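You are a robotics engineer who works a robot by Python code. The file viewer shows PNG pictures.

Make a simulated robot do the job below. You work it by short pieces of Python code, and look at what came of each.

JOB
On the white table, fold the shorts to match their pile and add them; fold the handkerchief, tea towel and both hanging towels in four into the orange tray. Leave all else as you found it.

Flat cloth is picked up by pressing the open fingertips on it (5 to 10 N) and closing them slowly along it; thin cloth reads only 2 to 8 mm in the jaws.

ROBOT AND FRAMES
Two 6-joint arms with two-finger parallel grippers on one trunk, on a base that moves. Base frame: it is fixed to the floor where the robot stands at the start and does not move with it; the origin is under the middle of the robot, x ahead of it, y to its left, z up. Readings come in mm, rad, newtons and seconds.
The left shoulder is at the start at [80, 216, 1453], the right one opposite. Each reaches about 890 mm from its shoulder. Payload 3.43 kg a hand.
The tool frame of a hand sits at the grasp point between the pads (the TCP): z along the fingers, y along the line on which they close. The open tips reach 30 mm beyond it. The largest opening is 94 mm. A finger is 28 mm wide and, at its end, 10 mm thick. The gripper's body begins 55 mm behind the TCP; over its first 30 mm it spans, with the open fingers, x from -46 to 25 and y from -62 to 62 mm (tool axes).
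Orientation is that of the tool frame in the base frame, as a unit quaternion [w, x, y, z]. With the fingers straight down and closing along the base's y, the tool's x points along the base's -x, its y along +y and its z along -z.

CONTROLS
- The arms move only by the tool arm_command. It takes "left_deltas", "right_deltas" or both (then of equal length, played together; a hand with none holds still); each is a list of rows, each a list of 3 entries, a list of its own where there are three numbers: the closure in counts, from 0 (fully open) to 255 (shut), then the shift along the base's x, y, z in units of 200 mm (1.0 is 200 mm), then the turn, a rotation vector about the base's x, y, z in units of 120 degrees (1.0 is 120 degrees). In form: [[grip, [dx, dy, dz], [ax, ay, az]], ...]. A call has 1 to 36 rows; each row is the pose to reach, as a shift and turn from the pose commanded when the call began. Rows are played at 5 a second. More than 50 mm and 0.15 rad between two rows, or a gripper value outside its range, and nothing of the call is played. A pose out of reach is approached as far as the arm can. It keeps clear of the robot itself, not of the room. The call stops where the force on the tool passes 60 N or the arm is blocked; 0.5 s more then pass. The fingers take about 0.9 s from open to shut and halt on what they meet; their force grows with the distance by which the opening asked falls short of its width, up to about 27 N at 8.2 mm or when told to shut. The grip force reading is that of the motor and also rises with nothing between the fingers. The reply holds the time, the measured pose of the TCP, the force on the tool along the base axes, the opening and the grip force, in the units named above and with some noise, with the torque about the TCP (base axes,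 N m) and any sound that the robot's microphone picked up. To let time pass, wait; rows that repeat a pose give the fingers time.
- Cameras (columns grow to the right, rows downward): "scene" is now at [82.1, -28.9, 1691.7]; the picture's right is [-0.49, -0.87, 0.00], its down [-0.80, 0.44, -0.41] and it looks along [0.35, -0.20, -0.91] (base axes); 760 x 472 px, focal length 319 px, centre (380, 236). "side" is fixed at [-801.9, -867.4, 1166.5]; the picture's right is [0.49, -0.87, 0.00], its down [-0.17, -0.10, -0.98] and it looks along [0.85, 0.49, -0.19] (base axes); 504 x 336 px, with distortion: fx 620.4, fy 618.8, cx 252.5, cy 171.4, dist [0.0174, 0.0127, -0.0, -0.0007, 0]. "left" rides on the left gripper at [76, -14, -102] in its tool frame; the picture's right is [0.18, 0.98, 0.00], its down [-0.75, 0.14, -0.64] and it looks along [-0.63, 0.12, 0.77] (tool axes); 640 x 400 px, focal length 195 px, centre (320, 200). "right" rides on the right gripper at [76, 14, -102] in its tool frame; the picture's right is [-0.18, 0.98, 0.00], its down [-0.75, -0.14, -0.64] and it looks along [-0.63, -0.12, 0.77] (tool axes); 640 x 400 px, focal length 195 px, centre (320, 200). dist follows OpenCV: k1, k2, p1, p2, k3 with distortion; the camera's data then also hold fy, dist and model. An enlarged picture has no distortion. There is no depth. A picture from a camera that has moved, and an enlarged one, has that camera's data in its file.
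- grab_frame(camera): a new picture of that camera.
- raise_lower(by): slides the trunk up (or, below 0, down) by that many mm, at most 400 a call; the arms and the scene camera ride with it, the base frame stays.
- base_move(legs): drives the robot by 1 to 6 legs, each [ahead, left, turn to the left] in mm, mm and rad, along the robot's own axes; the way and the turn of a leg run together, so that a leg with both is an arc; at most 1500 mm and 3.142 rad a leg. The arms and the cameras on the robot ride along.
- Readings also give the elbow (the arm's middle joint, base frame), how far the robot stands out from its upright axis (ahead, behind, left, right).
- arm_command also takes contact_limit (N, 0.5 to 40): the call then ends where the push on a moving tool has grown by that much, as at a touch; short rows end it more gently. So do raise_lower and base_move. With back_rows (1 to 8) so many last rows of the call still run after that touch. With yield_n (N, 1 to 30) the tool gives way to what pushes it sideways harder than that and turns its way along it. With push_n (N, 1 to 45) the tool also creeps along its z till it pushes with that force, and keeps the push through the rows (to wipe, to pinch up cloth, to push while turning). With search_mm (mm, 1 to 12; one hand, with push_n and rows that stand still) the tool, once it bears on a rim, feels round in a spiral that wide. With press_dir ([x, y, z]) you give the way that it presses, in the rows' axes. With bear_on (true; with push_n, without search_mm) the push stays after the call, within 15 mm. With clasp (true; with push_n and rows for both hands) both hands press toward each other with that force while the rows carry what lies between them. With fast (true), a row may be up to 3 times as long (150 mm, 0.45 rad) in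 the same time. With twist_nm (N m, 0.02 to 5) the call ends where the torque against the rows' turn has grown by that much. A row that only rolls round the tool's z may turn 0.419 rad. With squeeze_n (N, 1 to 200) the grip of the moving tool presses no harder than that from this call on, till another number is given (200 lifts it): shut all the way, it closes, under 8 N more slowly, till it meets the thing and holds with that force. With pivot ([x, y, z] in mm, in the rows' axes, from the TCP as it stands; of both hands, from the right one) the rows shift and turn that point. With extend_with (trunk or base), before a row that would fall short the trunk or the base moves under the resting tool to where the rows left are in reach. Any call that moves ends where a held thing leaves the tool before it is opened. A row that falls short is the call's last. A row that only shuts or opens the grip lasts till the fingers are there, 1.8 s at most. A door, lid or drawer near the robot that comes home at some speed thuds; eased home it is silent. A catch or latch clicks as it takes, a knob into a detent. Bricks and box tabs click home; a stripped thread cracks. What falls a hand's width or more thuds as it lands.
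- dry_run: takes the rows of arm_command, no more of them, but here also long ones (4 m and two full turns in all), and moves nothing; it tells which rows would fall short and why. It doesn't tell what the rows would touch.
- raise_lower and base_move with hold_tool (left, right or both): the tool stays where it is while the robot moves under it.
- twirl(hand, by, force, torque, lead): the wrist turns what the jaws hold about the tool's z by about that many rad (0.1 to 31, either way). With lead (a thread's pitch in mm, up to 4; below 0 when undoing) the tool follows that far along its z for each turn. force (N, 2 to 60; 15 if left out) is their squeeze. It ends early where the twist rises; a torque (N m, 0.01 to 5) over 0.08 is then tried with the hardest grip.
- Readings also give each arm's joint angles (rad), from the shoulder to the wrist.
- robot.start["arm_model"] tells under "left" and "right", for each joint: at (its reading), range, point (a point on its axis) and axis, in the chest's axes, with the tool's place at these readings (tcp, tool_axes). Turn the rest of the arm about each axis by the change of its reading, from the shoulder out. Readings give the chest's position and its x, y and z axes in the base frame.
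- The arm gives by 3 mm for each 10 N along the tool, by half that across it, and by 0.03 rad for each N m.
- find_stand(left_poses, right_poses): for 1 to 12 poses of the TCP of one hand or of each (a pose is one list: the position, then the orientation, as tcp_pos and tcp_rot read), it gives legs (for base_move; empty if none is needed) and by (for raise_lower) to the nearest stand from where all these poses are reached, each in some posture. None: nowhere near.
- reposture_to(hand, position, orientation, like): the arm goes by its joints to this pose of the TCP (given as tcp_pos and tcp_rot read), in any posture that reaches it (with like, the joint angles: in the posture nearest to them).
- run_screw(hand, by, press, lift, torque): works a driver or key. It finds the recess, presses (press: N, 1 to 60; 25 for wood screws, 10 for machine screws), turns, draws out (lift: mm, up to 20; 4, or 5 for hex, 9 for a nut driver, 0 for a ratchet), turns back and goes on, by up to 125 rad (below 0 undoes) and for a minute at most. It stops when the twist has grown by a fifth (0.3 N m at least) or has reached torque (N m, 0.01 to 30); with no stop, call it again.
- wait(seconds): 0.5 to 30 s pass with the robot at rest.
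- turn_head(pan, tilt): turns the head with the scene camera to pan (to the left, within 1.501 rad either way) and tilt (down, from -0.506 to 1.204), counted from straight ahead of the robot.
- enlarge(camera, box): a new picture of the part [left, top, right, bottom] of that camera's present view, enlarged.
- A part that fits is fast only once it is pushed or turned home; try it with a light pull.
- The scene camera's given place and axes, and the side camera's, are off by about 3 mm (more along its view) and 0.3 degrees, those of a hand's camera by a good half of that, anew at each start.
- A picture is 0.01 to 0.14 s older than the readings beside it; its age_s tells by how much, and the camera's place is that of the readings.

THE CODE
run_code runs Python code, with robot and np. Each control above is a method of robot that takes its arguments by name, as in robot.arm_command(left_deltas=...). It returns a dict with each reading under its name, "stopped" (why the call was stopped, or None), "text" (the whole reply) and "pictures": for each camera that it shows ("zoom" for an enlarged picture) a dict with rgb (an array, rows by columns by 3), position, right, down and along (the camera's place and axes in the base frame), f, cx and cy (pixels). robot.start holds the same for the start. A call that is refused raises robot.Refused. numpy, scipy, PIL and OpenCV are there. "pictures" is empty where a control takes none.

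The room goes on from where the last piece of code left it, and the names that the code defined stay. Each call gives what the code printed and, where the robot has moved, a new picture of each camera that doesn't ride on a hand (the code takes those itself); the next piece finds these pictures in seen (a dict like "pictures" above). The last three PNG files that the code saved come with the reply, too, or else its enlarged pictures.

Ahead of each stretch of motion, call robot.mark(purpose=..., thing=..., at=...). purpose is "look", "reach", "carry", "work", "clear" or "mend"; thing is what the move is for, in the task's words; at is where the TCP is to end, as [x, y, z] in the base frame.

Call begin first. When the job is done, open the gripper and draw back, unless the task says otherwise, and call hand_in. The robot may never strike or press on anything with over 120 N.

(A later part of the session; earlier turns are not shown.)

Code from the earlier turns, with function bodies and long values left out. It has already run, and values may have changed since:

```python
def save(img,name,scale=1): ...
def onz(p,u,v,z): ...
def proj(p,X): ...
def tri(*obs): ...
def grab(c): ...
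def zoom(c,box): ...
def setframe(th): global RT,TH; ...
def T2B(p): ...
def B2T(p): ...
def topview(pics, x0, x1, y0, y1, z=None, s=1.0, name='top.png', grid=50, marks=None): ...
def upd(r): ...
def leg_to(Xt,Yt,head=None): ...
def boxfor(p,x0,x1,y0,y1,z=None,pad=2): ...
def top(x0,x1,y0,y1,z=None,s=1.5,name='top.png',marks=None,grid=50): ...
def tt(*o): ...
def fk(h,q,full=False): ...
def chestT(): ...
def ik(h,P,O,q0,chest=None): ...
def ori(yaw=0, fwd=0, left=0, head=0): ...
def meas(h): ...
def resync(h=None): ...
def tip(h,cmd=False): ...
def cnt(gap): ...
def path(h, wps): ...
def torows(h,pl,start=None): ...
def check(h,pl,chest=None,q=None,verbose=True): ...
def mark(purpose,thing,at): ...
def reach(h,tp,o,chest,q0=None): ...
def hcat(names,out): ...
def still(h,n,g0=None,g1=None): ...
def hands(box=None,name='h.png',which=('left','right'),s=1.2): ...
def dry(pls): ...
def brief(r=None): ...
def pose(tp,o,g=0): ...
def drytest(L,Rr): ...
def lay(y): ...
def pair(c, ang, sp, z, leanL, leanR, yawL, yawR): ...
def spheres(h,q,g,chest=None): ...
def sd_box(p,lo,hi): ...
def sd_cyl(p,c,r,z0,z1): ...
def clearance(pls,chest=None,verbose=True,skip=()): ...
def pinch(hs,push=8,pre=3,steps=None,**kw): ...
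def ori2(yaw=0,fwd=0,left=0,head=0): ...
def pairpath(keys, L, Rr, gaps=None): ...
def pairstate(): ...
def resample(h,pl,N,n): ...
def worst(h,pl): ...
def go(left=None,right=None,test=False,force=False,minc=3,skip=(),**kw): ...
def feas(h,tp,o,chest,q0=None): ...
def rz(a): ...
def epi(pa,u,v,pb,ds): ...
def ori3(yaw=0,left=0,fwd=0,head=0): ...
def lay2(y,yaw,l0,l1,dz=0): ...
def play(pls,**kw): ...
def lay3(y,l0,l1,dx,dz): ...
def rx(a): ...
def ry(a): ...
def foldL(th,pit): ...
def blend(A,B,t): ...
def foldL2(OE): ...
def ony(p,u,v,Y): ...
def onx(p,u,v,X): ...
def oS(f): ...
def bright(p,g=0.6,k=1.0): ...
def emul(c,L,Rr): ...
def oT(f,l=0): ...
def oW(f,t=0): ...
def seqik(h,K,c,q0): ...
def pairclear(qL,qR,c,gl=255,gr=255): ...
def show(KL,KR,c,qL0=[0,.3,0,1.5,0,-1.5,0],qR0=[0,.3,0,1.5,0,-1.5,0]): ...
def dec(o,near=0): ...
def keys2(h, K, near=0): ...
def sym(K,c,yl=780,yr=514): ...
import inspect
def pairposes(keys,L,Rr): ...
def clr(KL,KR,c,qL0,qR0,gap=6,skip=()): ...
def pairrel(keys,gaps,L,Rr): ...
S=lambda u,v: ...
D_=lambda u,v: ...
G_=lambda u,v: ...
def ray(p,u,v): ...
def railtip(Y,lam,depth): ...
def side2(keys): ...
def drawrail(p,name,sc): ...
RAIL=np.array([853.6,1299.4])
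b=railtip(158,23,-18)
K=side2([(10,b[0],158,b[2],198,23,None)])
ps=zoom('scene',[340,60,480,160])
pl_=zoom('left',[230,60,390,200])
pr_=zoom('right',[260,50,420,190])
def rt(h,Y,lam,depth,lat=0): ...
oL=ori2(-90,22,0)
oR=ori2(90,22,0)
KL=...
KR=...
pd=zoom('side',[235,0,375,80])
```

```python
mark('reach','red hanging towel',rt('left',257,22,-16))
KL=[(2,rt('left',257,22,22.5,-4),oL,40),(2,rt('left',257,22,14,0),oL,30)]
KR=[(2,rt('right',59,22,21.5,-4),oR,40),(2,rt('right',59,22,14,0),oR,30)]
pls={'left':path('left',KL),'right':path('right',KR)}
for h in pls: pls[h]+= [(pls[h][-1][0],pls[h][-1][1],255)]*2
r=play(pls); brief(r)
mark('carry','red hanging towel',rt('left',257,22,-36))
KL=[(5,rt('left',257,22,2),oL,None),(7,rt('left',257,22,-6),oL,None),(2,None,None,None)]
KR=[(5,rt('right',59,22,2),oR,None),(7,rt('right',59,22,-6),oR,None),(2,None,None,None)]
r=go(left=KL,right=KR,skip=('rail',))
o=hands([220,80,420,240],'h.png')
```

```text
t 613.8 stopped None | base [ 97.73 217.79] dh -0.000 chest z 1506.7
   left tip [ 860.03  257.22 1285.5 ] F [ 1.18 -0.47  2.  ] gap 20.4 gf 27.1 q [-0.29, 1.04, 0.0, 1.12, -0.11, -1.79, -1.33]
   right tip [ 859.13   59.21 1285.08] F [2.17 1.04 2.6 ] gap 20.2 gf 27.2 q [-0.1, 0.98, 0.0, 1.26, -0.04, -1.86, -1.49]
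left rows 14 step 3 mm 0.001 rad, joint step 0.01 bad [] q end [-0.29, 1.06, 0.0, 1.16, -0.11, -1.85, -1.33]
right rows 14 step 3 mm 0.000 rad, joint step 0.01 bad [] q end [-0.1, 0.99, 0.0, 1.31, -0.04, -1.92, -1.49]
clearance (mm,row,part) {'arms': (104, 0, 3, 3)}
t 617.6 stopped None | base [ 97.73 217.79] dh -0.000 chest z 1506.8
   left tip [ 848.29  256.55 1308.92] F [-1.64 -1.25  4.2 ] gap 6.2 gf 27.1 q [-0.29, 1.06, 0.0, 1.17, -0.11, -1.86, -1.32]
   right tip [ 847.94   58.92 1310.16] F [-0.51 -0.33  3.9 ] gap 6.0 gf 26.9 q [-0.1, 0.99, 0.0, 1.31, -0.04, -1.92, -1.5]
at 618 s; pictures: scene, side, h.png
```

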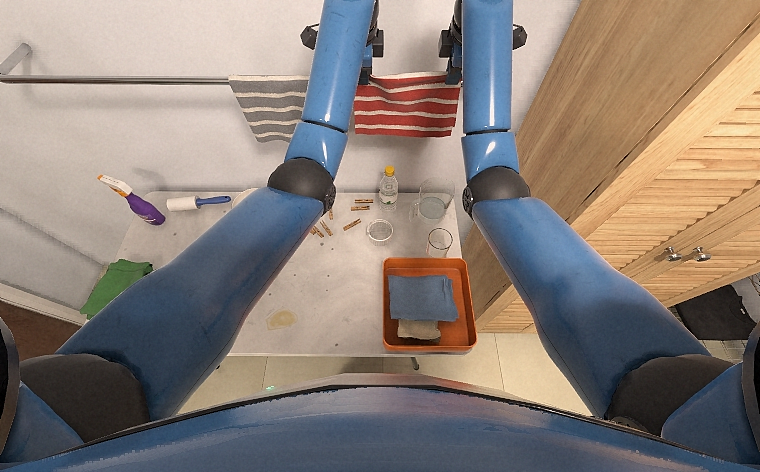

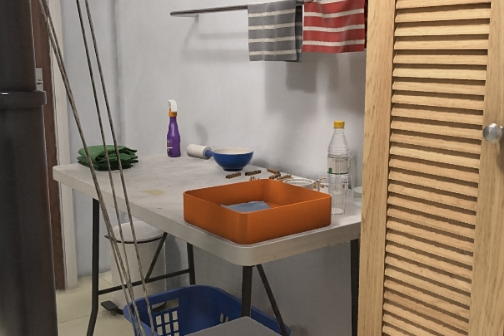

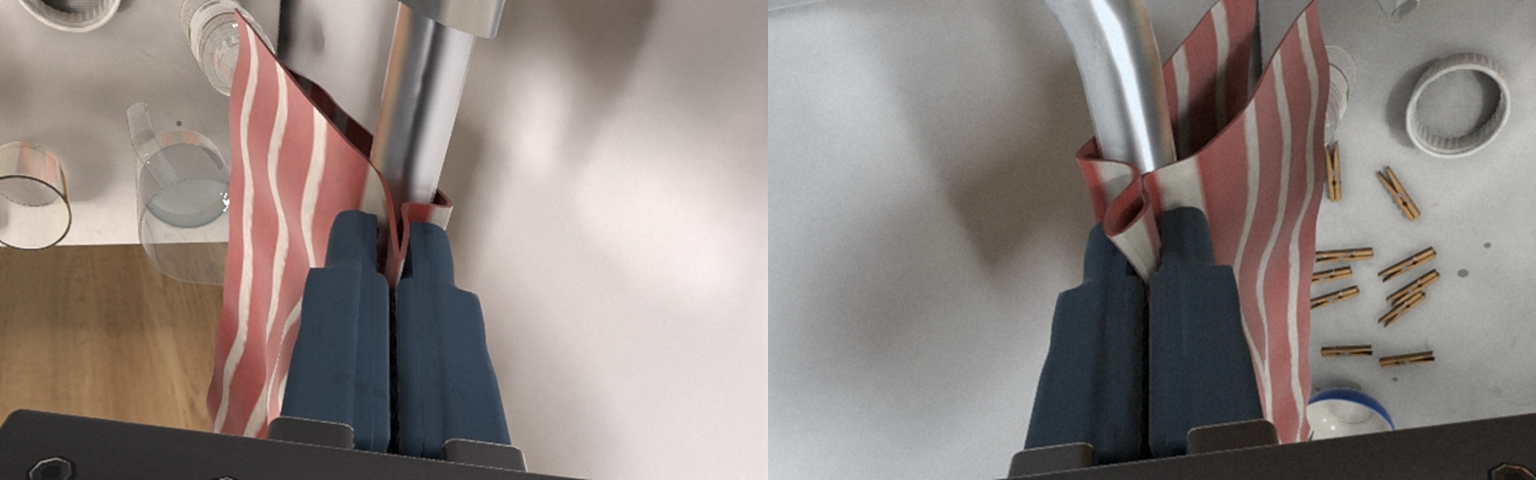

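```python
mark('carry','red hanging towel',[628,310,1165])
K=side2([(3,836,158,1332,199,30,None),(4,780,160,1345,199,43,None),(5,700,170,1315,199,54,None),(4,660,188,1250,199,53,None),(5,645,212,1140,199,40,None)])
r=go(**K,skip=('rail',))
o=hands([170,20,470,260],'h.png')
pd=zoom('side',[200,0,360,130]); save(bright(pd,0.8),'d.png',2)
```

```text
left rows 21 step 24 mm 0.057 rad, joint step 0.11 bad [] q end [-0.37, 0.09, 0.0, 2.16, -0.23, -1.59, -1.29]
right rows 21 step 24 mm 0.057 rad, joint step 0.11 bad [] q end [-0.33, 0.08, 0.0, 2.17, -0.21, -1.58, -1.31]
clearance (mm,row,part) {'arms': (104, 0, 3, 3)}
t 623.8 stopped None | base [ 97.64 217.75] dh -0.000 chest z 1506.7
   left tip [ 647.45  312.33 1136.68] F [ 1.27 -0.43  0.2 ] gap 2.6 gf 27.0 q [-0.37, 0.09, 0.0, 2.16, -0.24, -1.59, -1.29]
   right tip [ 646.83  113.43 1134.68] F [-0.12 -1.25 -1.5 ] gap 5.8 gf 26.9 q [-0.34, 0.07, 0.0, 2.17, -0.2, -1.57, -1.31]
at 624 s; pictures: scene, side, h.png, d.png
```

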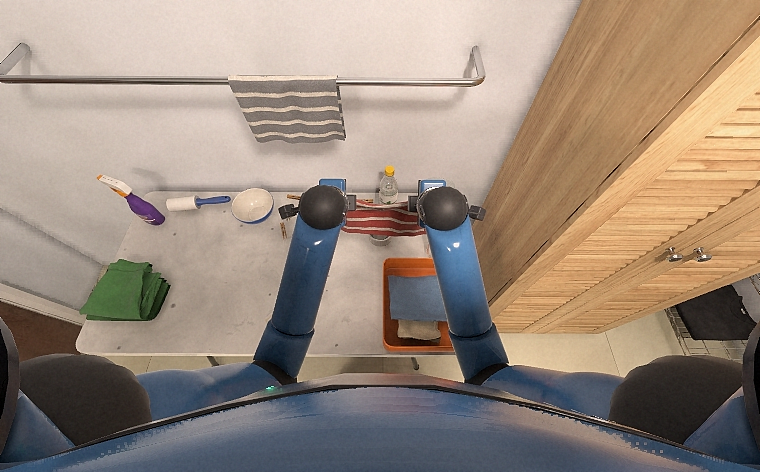

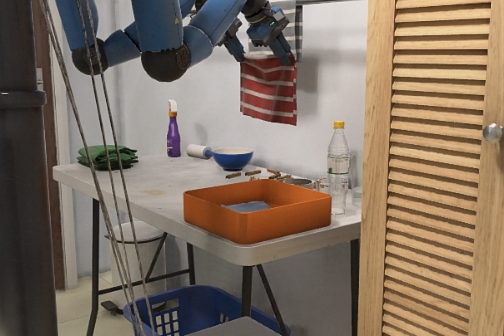

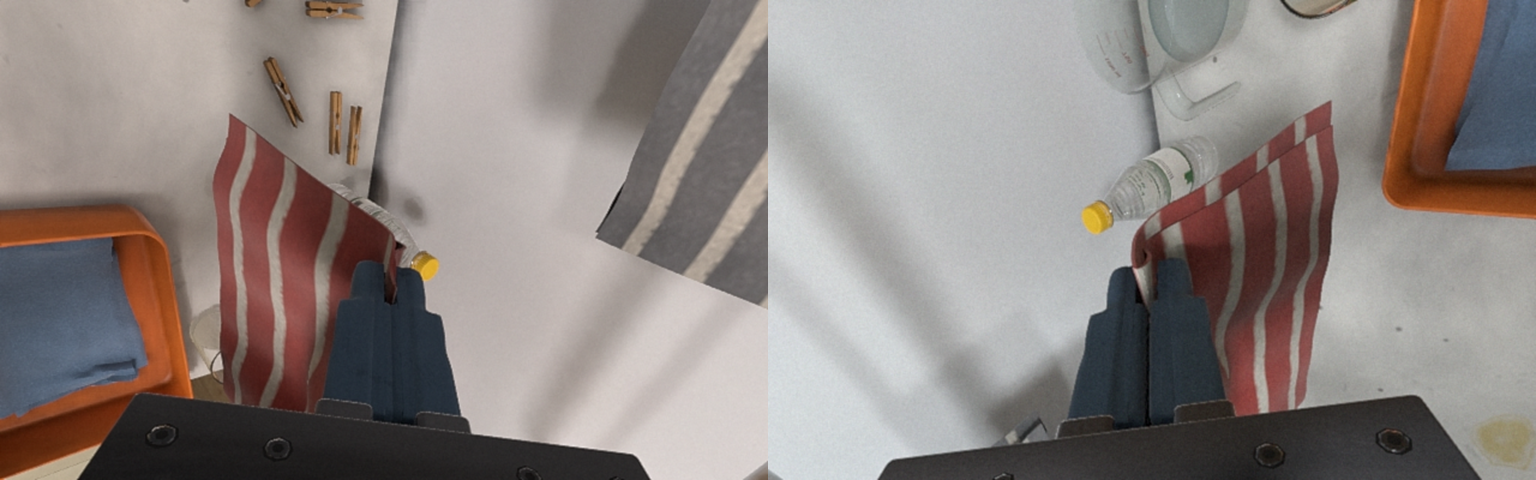

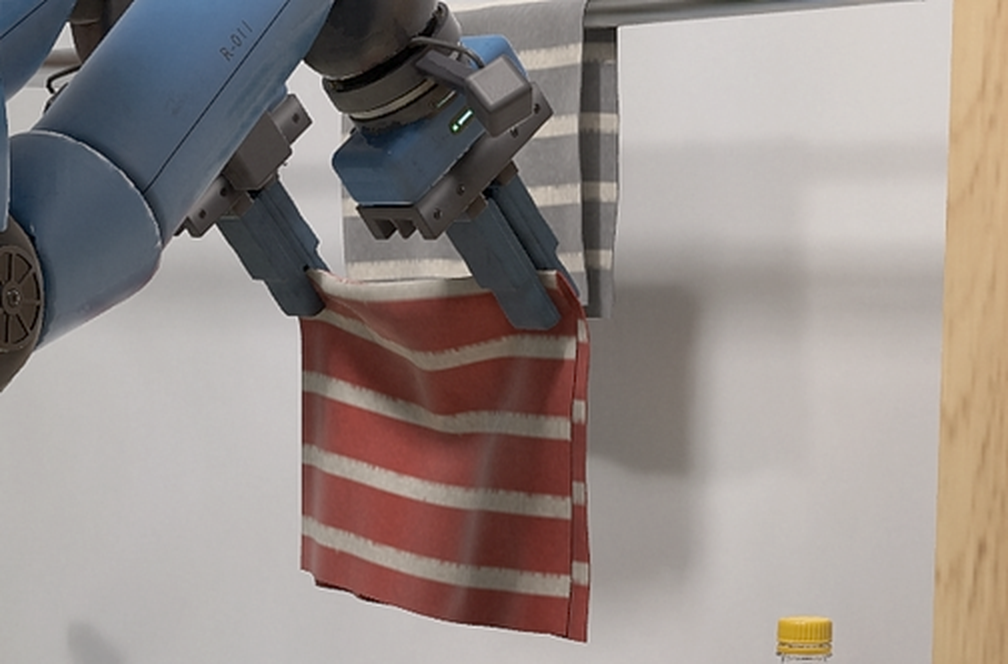

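```python
mark('carry','red hanging towel',[485,530,780])
r=upd(robot.base_move(legs=[leg_to(100,432)])); resync(); brief(r)
if not r['stopped']:
    r=upd(robot.raise_lower(by=-100)); resync(); brief(r)
    yc=(tip('left')[1]+tip('right')[1])/2; print(yc)
    K=side2([(5,690,yc,925,201,36,None)])
    r=go(**K)
    o=hands([170,20,470,260],'h.png')
    pd=zoom('side',[150,90,310,220]); save(bright(pd,0.8),'d.png',2)
```

```text
t 626.4 stopped None | base [103.83 429.28] dh -0.001 chest z 1506.7
   left tip [ 650.64  522.12 1137.09] F [-0.01  1.3  -1.  ] gap 2.6 gf 26.8 q [-0.37, 0.09, 0.0, 2.15, -0.24, -1.59, -1.29]
   right tip [ 649.6   322.52 1134.19] F [ 1.18 -1.23 -1.8 ] gap 5.8 gf 27.1 q [-0.34, 0.08, 0.0, 2.16, -0.21, -1.58, -1.31]
t 628.2 stopped None | base [103.83 429.28] dh -0.001 chest z 1407.2
   left tip [ 650.89  525.7  1037.38] F [ 1.06 -0.96 -1.2 ] gap 2.6 gf 27.4 q [-0.37, 0.09, 0.0, 2.15, -0.24, -1.59, -1.29]
   right tip [ 649.84  326.26 1035.41] F [-0.26  0.11 -1.1 ] gap 5.8 gf 26.8 q [-0.34, 0.08, 0.0, 2.16, -0.21, -1.58, -1.31]
425.98187599803424
left rows 5 step 24 mm 0.013 rad, joint step 0.08 bad [] q end [-0.32, 0.11, 0.0, 1.78, -0.19, -1.29, -1.26]
right rows 5 step 23 mm 0.013 rad, joint step 0.08 bad [] q end [-0.29, 0.1, 0.0, 1.79, -0.17, -1.29, -1.29]
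clearance (mm,row,part) {'arms': (105, 0, 3, 3)}
t 630.0 stopped None | base [103.83 429.28] dh -0.001 chest z 1407.2
   left tip [689.56 527.32 924.73] F [ 0.2  -1.22  1.2 ] gap 2.6 gf 26.9 q [-0.31, 0.1, 0.0, 1.79, -0.19, -1.29, -1.26]
   right tip [689.91 325.95 924.65] F [ 2.21  0.95 -1.6 ] gap 5.8 gf 26.8 q [-0.29, 0.1, 0.0, 1.79, -0.18, -1.28, -1.29]
at 631 s; pictures: scene, side, h.png, d.png
```

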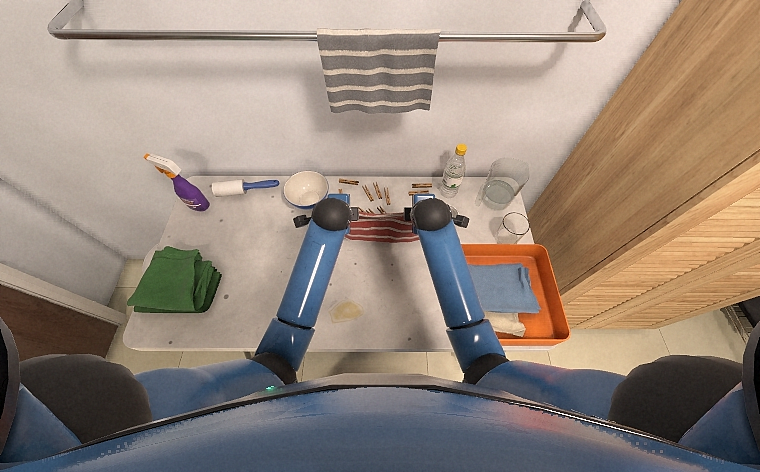

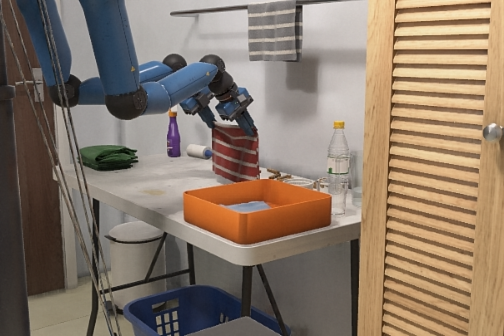

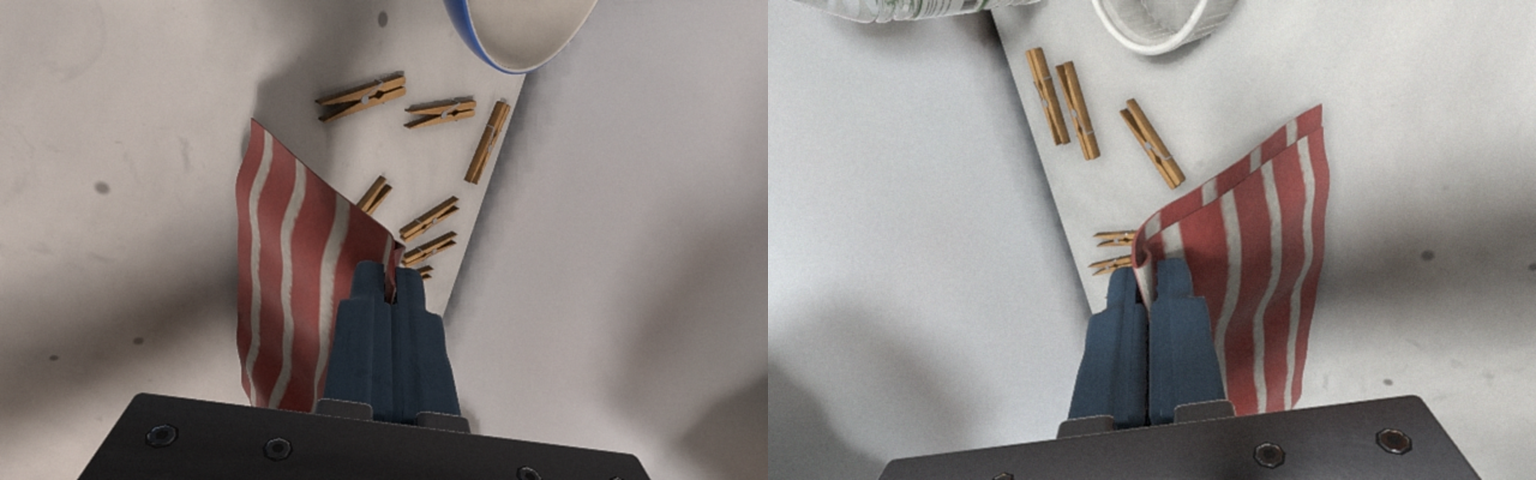

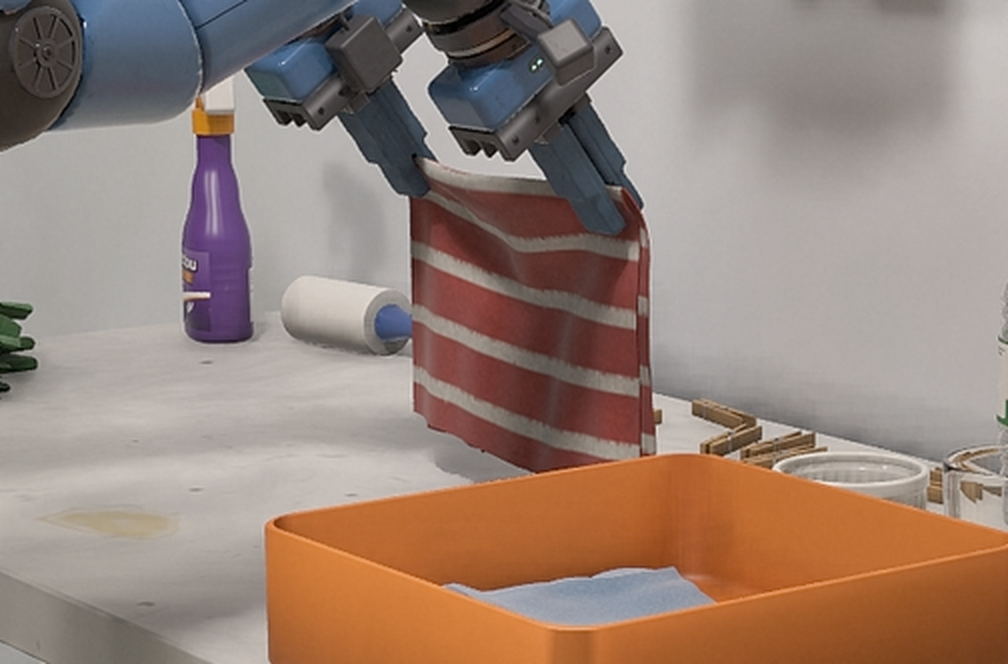

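```python
L0=(0,0,0); R0=(180,0,0)
s0=pairstate()+[36]
keys=[s0,(3,682,428,905,80,201,38),(3,652,434,886,78,201,40),(4,590,447,848,78,201,42),(4,540,458,798,78,201,43),(3,508,465,760,78,201,43)]
pp=pairpath(keys,L0,R0)
r=go(left=pp['left'],right=pp['right'])
o=hands([170,20,470,260],'h.png')
zz=top(420,760,270,640,z=745,s=2.2,name='top.png')
```

```text
left rows 17 step 20 mm 0.076 rad, joint step 0.10 bad [] q end [-0.26, -0.37, 0.0, 1.66, -0.07, -0.54, -1.47]
right rows 17 step 20 mm 0.077 rad, joint step 0.12 bad [] q end [-0.89, -0.27, 0.0, 1.59, -0.77, -1.07, -0.17]
clearance (mm,row,part) {'arms': (107, 16, 3, 3)}
t 635.9 stopped None | base [103.83 429.28] dh -0.001 chest z 1407.3
   left tip [528.75 562.58 759.99] F [ 1.33 -0.3   1.2 ] gap 2.6 gf 27.5 q [-0.27, -0.38, 0.0, 1.66, -0.09, -0.54, -1.45]
   right tip [486.52 366.46 759.49] F [2.81 0.55 0.2 ] gap 5.8 gf 27.2 q [-0.89, -0.28, 0.0, 1.59, -0.76, -1.06, -0.17]
at 636 s; pictures: scene, side, h.png, top.png
```

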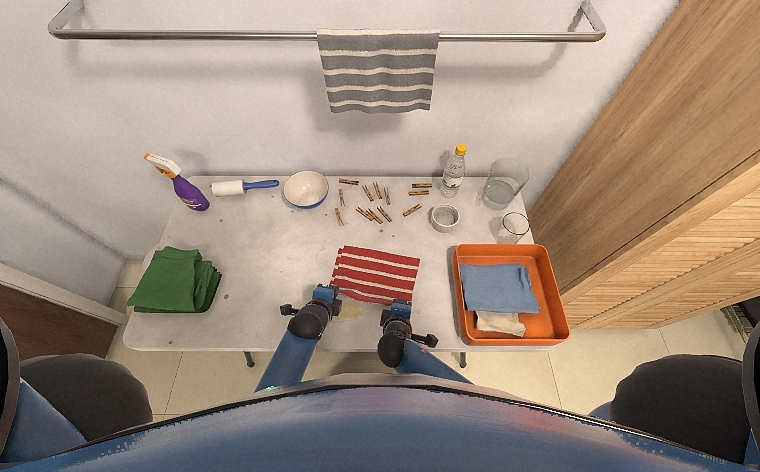

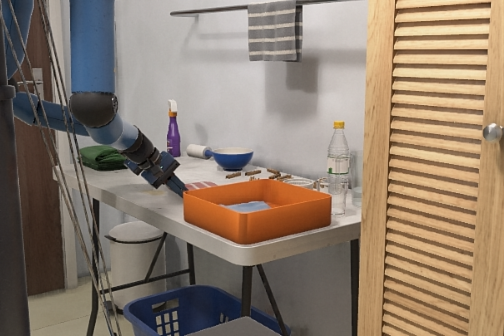

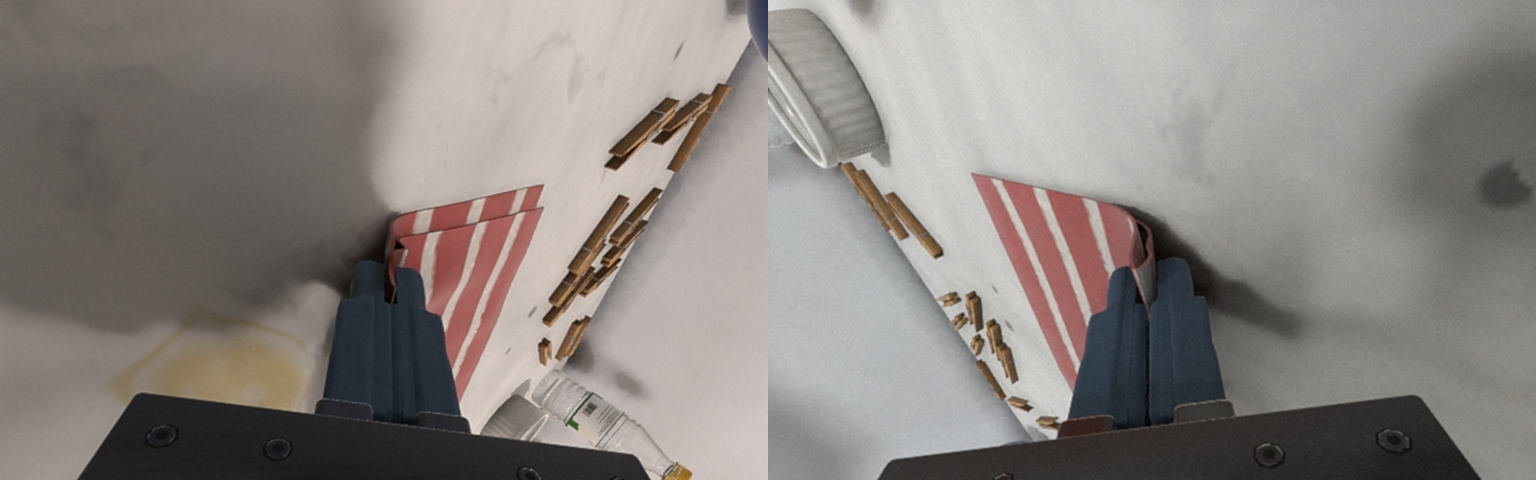

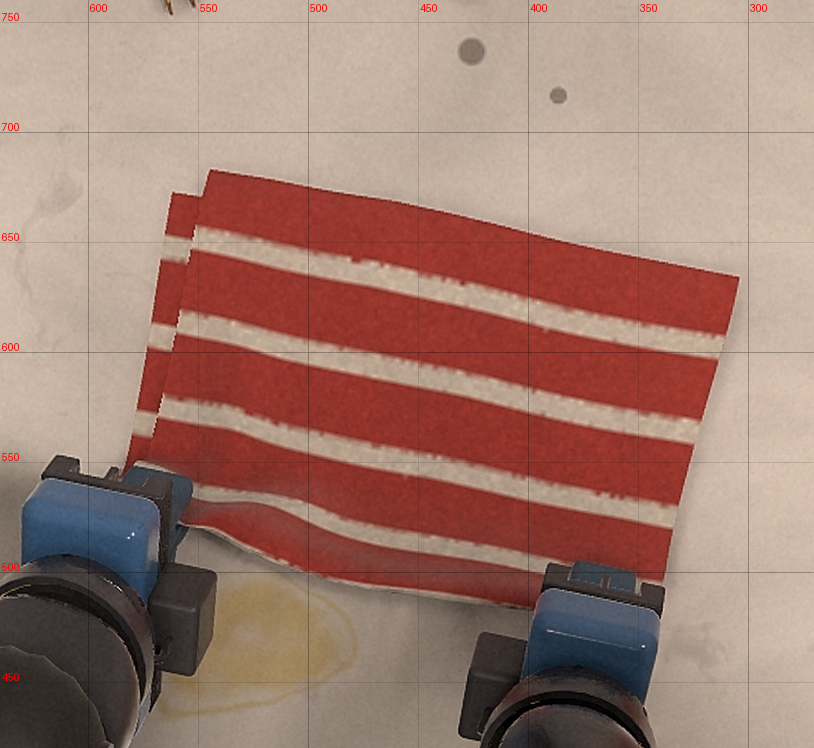

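```python
s0=pairstate()+[43]
keys=[s0,(3,500,466.5,755,78,201,36),(3,487,469,750,78,201,23),(3,466,473.5,750,78,201,9),(2,461,474,775,78,203,5),(4,500,462,830,100,240,2)]
pp=pairrel(keys,[16,20,22,28,50],L0,R0)
mark('clear','red hanging towel',[479,580,860])
r=go(left=pp['left'],right=pp['right'])
o=hands([120,20,520,270],'h.png')
zz=top(420,760,270,640,z=745,s=2.2,name='top.png')
```

```text
left rows 16 step 15 mm 0.141 rad, joint step 0.14 bad [] q end [-0.24, -0.16, 0.0, 1.92, -0.01, -1.72, -1.16]
right rows 16 step 36 mm 0.141 rad, joint step 0.21 bad [] q end [-0.36, -0.01, 0.0, 1.76, -0.01, -1.72, -1.38]
clearance (mm,row,part) {'arms': (107, 8, 3, 3)}
t 639.8 stopped None | base [103.83 429.28] dh -0.001 chest z 1407.2
   left tip [479.35 580.77 829.62] F [ 0.98 -0.01 -1.3 ] gap 50.2 gf 0.1 q [-0.23, -0.17, 0.0, 1.92, -0.01, -1.72, -1.17]
   right tip [520.76 343.35 830.02] F [ 0.14 -1.35 -0.4 ] gap 49.9 gf 0.1 q [-0.37, -0.01, 0.0, 1.76, -0.01, -1.72, -1.38]
at 640 s; pictures: scene, side, h.png, top.png
```

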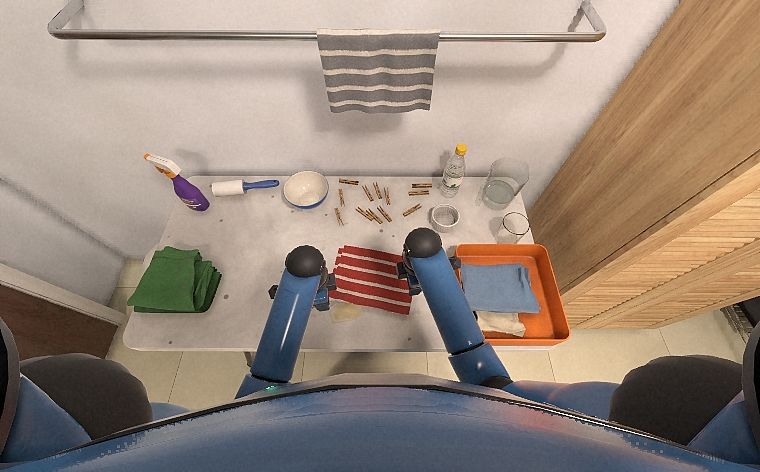

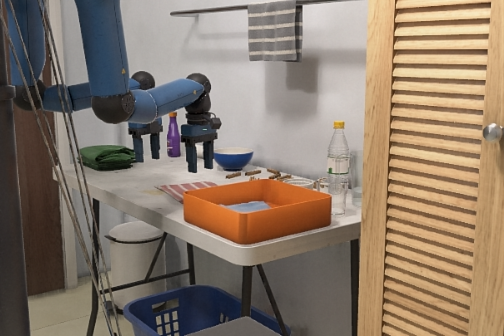

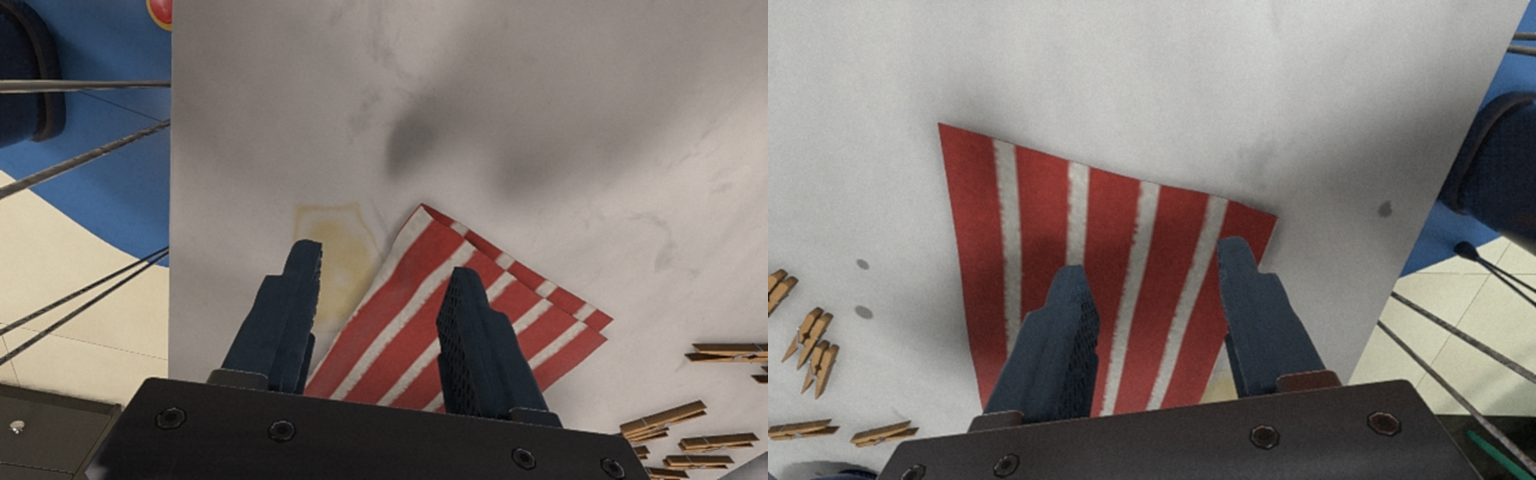

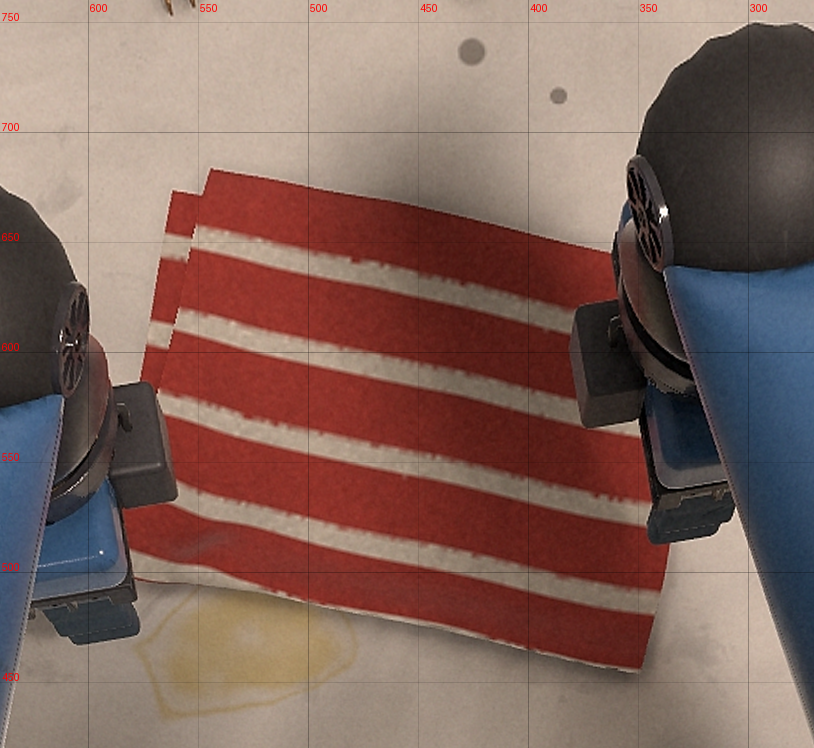

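```python
HD=-11.3
oN=ori2(0,9,0,HD); oF=ori2(180,0,0,HD)
pN=np.array([496,463.5]); pF=np.array([627,437.3])
KL=keys2('left',[(7,[486,495,805],(-30,8,0),68),(4,[*pN,757],dec(oN),70)],-90)
KR=keys2('right',[(7,[605,405,805],(146,0,0),68),(4,[*pF,757],dec(oF,170),70)],90)
mark('reach','red hanging towel',[492,464,773])
r=go(left=KL,right=KR)
if r:
    o=hands([120,20,520,270],'h.png')
```

```text
left rows 12 step 15 mm 0.139 rad, joint step 0.19 bad [] q end [-0.57, -0.06, 0.0, 1.58, -0.06, -1.37, 0.38]
right rows 12 step 17 mm 0.113 rad, joint step 0.11 bad [] q end [-0.46, 0.46, 0.0, 0.88, 0.0, -1.34, -2.48]
clearance (mm,row,part) {'arms': (32, 11, 2, 1)}
t 643.4 stopped None | base [103.83 429.28] dh -0.001 chest z 1407.2
   left tip [495.2  463.07 756.34] F [-0.43 -0.51  2.3 ] gap 69.1 gf 0.1 q [-0.57, -0.06, 0.0, 1.58, -0.06, -1.38, 0.38]
   right tip [627.41 437.98 757.6 ] F [ 0.58 -0.84  0.2 ] gap 69.1 gf 0.1 q [-0.46, 0.47, 0.0, 0.88, 0.0, -1.34, -2.48]
at 643 s; pictures: scene, side, h.png
```

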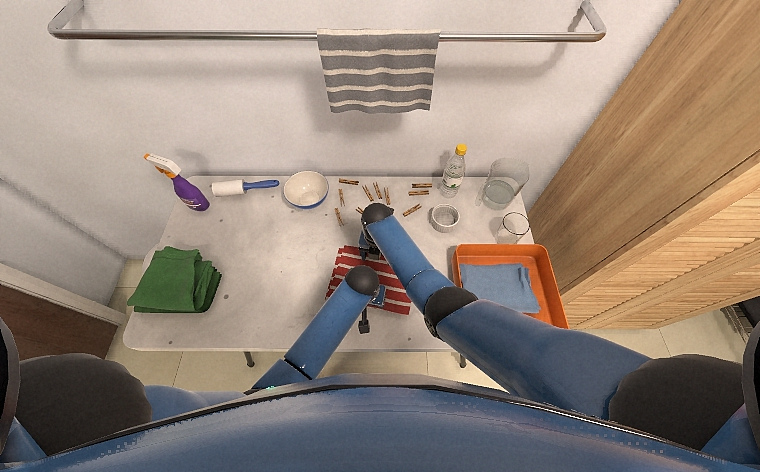

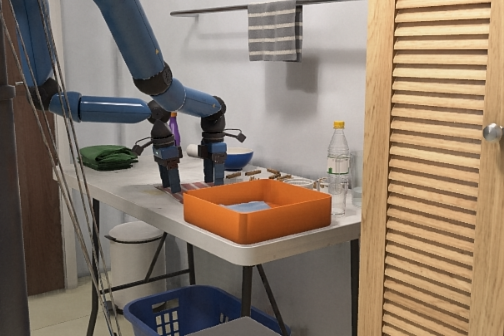

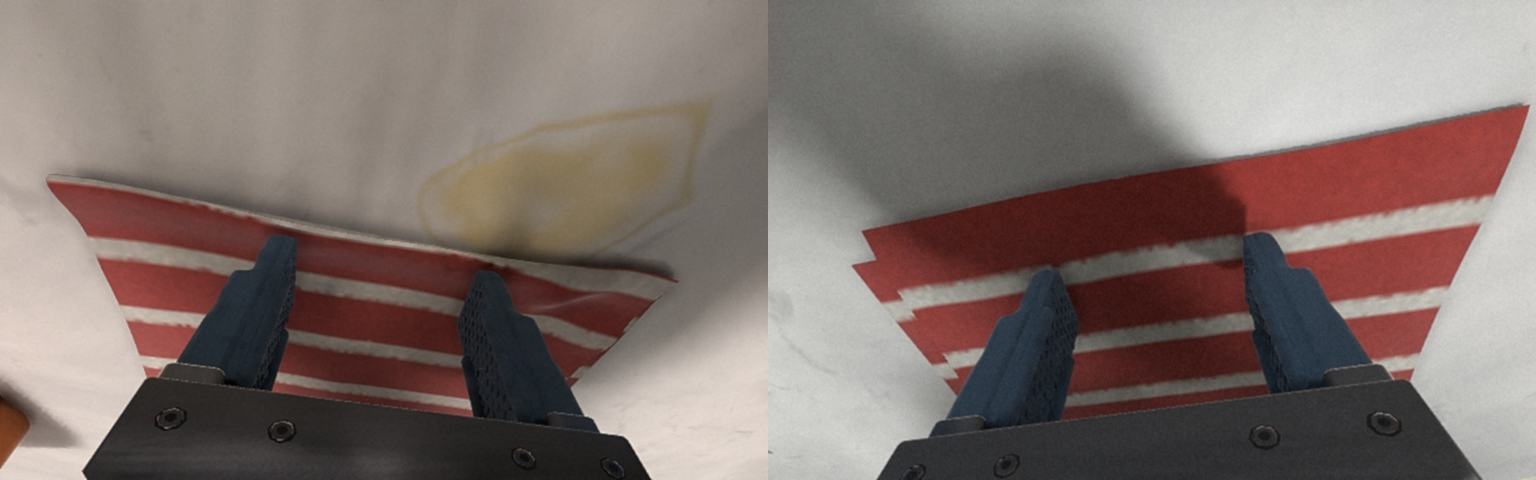

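```python
for h,pts in (('left',((47,178),(677,281))),('right',((863-768,231),(852-768,265),(1529-768,105)))):
    print(h,[B2T(onz(o[h],u/1.2,v/1.2,744)) for u,v in pts])
r=go(left=[(3,[*pN,746],oN,None)],right=[(3,[*pF,744],oF,None)])
r=pinch(['left','right'],push=8,pre=3,steps=[57,44,31,19],press_dir=[0,0,-1])
o=hands([120,30,520,280],'h.png')
```

```text
left [array([286.  , 495.56, 744.  ]), array([229.61, 740.28, 744.  ])]
right [array([417.04, 768.33, 744.  ]), array([401.48, 780.34, 744.  ]), array([465.92, 527.3 , 744.  ])]
left rows 3 step 3 mm 0.003 rad, joint step 0.02 bad [] q end [-0.57, -0.06, 0.0, 1.54, -0.06, -1.34, 0.38]
right rows 3 step 5 mm 0.002 rad, joint step 0.03 bad [] q end [-0.46, 0.48, 0.0, 0.8, 0.0, -1.29, -2.48]
clearance (mm,row,part) {'arms': (32, 0, 2, 1)}
t 644.5 stopped None | base [103.83 429.28] dh -0.001 chest z 1407.2
   left tip [496.15 463.66 746.28] F [ 1.18 -0.47  1.4 ] gap 69.1 gf 0.1 q [-0.57, -0.06, 0.0, 1.54, -0.06, -1.34, 0.39]
   right tip [627.59 436.67 743.8 ] F [-0.04  1.62  0.8 ] gap 69.1 gf 0.1 q [-0.47, 0.49, 0.0, 0.79, -0.0, -1.28, -2.48]
t 649.5 stopped None | base [103.83 429.28] dh -0.001 chest z 1407.3
   left tip [496.56 462.74 743.83] F [1.52 1.52 8.2 ] gap 8.6 gf 26.8 q [-0.57, -0.06, 0.0, 1.53, -0.06, -1.31, 0.39]
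   right tip [628.05 438.26 742.  ] F [-0.53 -0.55  9.6 ] gap 9.6 gf 27.2 q [-0.47, 0.5, 0.0, 0.76, -0.0, -1.26, -2.48]
at 650 s; pictures: scene, side, h.png
```

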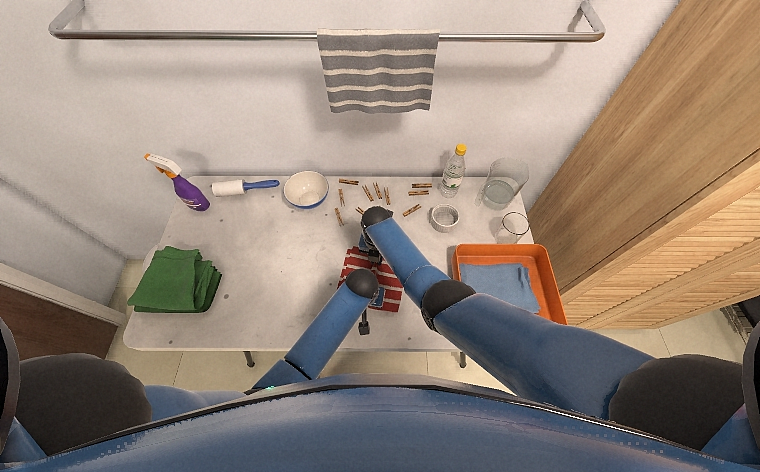

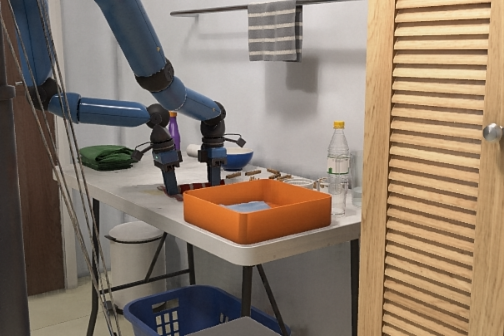

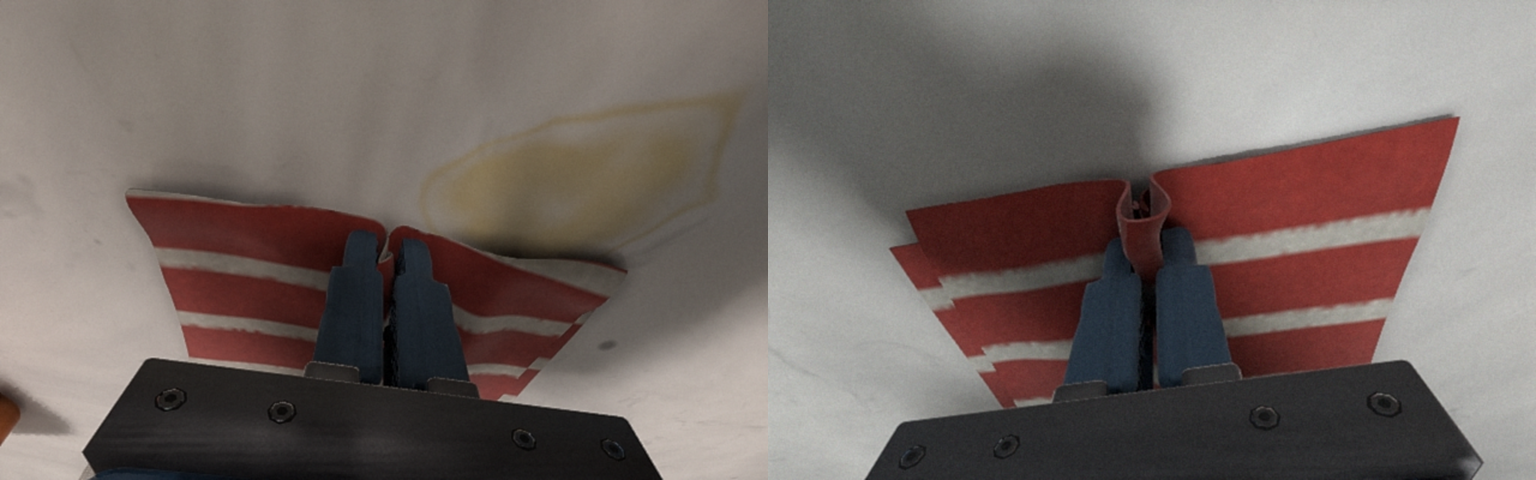

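```python
def ray(p,u,v):
    d=np.array(p['along'])+np.array(p['right'])*(u-p['cx'])/p['f']+np.array(p['down'])*(v-p['cy'])/p['f']
    return np.array(p['position'],float),d/np.linalg.norm(d)
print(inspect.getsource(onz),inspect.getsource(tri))
s0=pairstate()+[0]; print(s0)
mark('work','red hanging towel',[592,358,975])
LL=(0,9,2); RR=(180,0,0); sp=s0[5]
keys=[s0,(5,562,450,795,s0[4],sp,0),(5,563,440,865,s0[4]-6,sp,1),(5,575,385,915,130,sp,8),(6,595,292,945,90,sp,20)]
pp=pairpath(keys,LL,RR)
r=go(left=pp['left'],right=pp['right'])
o=hands([170,20,470,260],'h.png')
pd=zoom('side',[190,90,330,220]); save(bright(pd,0.8),'d.png',2)
```

```text
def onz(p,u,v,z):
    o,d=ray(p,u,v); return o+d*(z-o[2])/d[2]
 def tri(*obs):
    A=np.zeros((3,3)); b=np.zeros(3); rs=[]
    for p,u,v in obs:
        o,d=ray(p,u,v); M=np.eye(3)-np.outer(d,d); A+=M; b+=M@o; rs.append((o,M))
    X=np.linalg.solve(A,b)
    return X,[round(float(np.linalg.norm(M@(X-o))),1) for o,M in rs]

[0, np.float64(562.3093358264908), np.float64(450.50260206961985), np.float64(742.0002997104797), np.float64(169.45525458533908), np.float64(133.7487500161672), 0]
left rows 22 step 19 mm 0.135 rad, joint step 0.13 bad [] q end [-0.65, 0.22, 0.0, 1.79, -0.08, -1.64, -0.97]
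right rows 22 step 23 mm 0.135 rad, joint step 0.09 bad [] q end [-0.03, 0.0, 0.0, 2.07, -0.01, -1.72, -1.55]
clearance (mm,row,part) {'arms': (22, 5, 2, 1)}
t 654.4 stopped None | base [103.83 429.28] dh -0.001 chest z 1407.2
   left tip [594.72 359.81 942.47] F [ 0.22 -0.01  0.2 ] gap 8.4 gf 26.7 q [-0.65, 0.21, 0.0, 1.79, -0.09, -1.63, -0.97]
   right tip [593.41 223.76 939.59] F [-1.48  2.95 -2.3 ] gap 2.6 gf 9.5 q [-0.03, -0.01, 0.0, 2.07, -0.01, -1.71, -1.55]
at 655 s; pictures: scene, side, h.png, d.png
```

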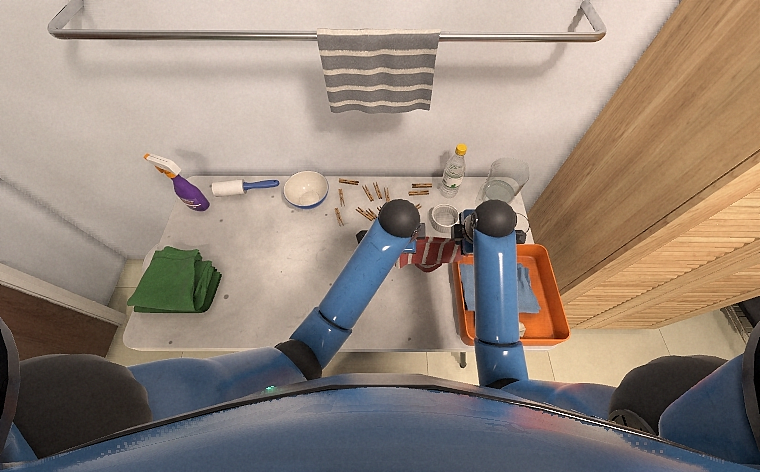

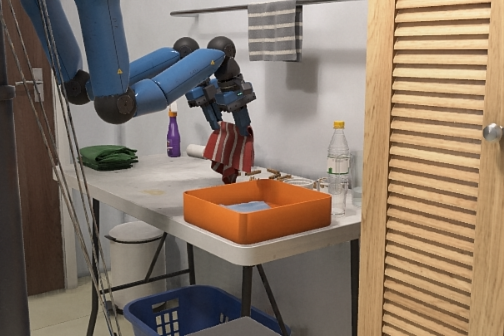

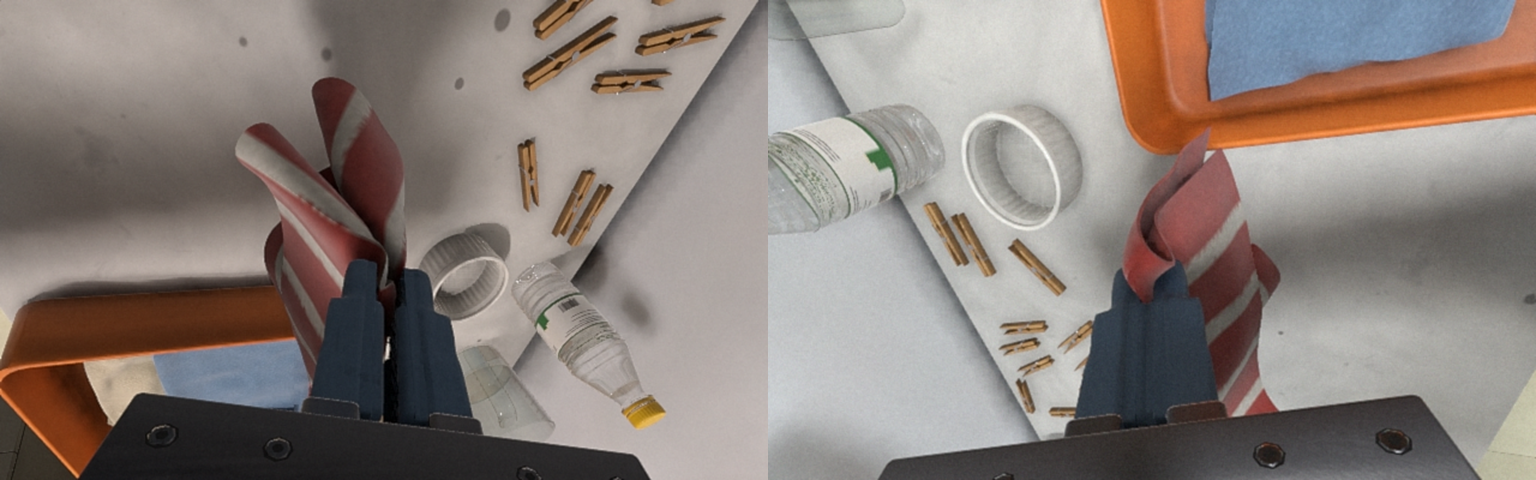

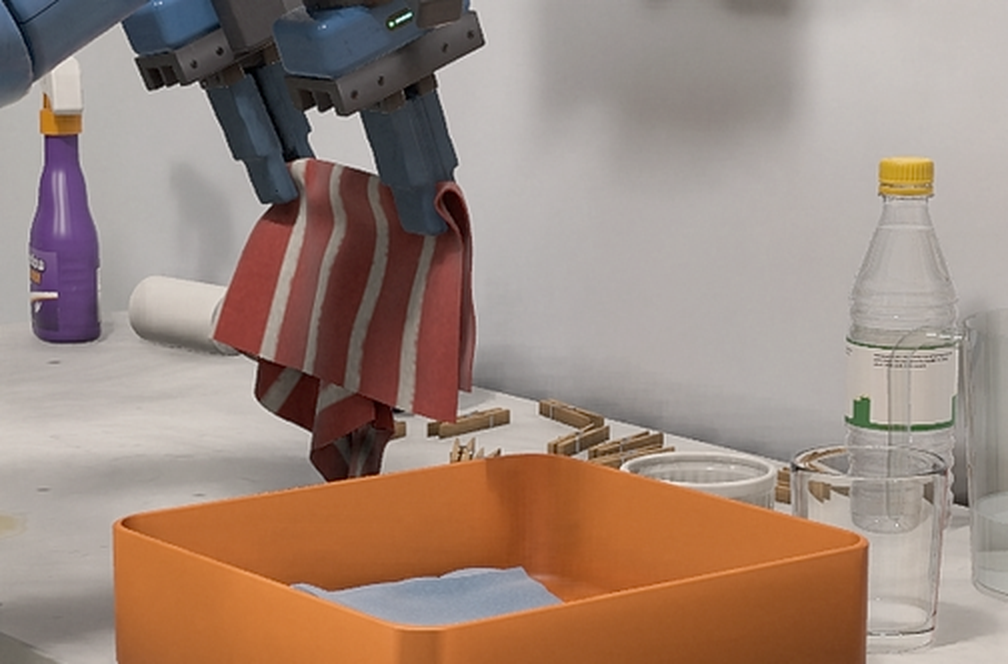

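```python
pl_=zoom('left',[210,40,410,200]); save(bright(pl_,0.7),'l.png',1.4)
pr_=zoom('right',[240,70,440,230]); save(bright(pr_,0.7),'r.png',1.4); hcat(['l.png','r.png'],'h.png')
ps=zoom('scene',[385,220,475,285]); save(bright(ps,0.8),'s.png',1.4)
pd=zoom('side',[190,110,270,190]); save(bright(pd,0.7),'d.png',2)
```

```text
at 655 s; pictures: h.png, s.png, d.png
```

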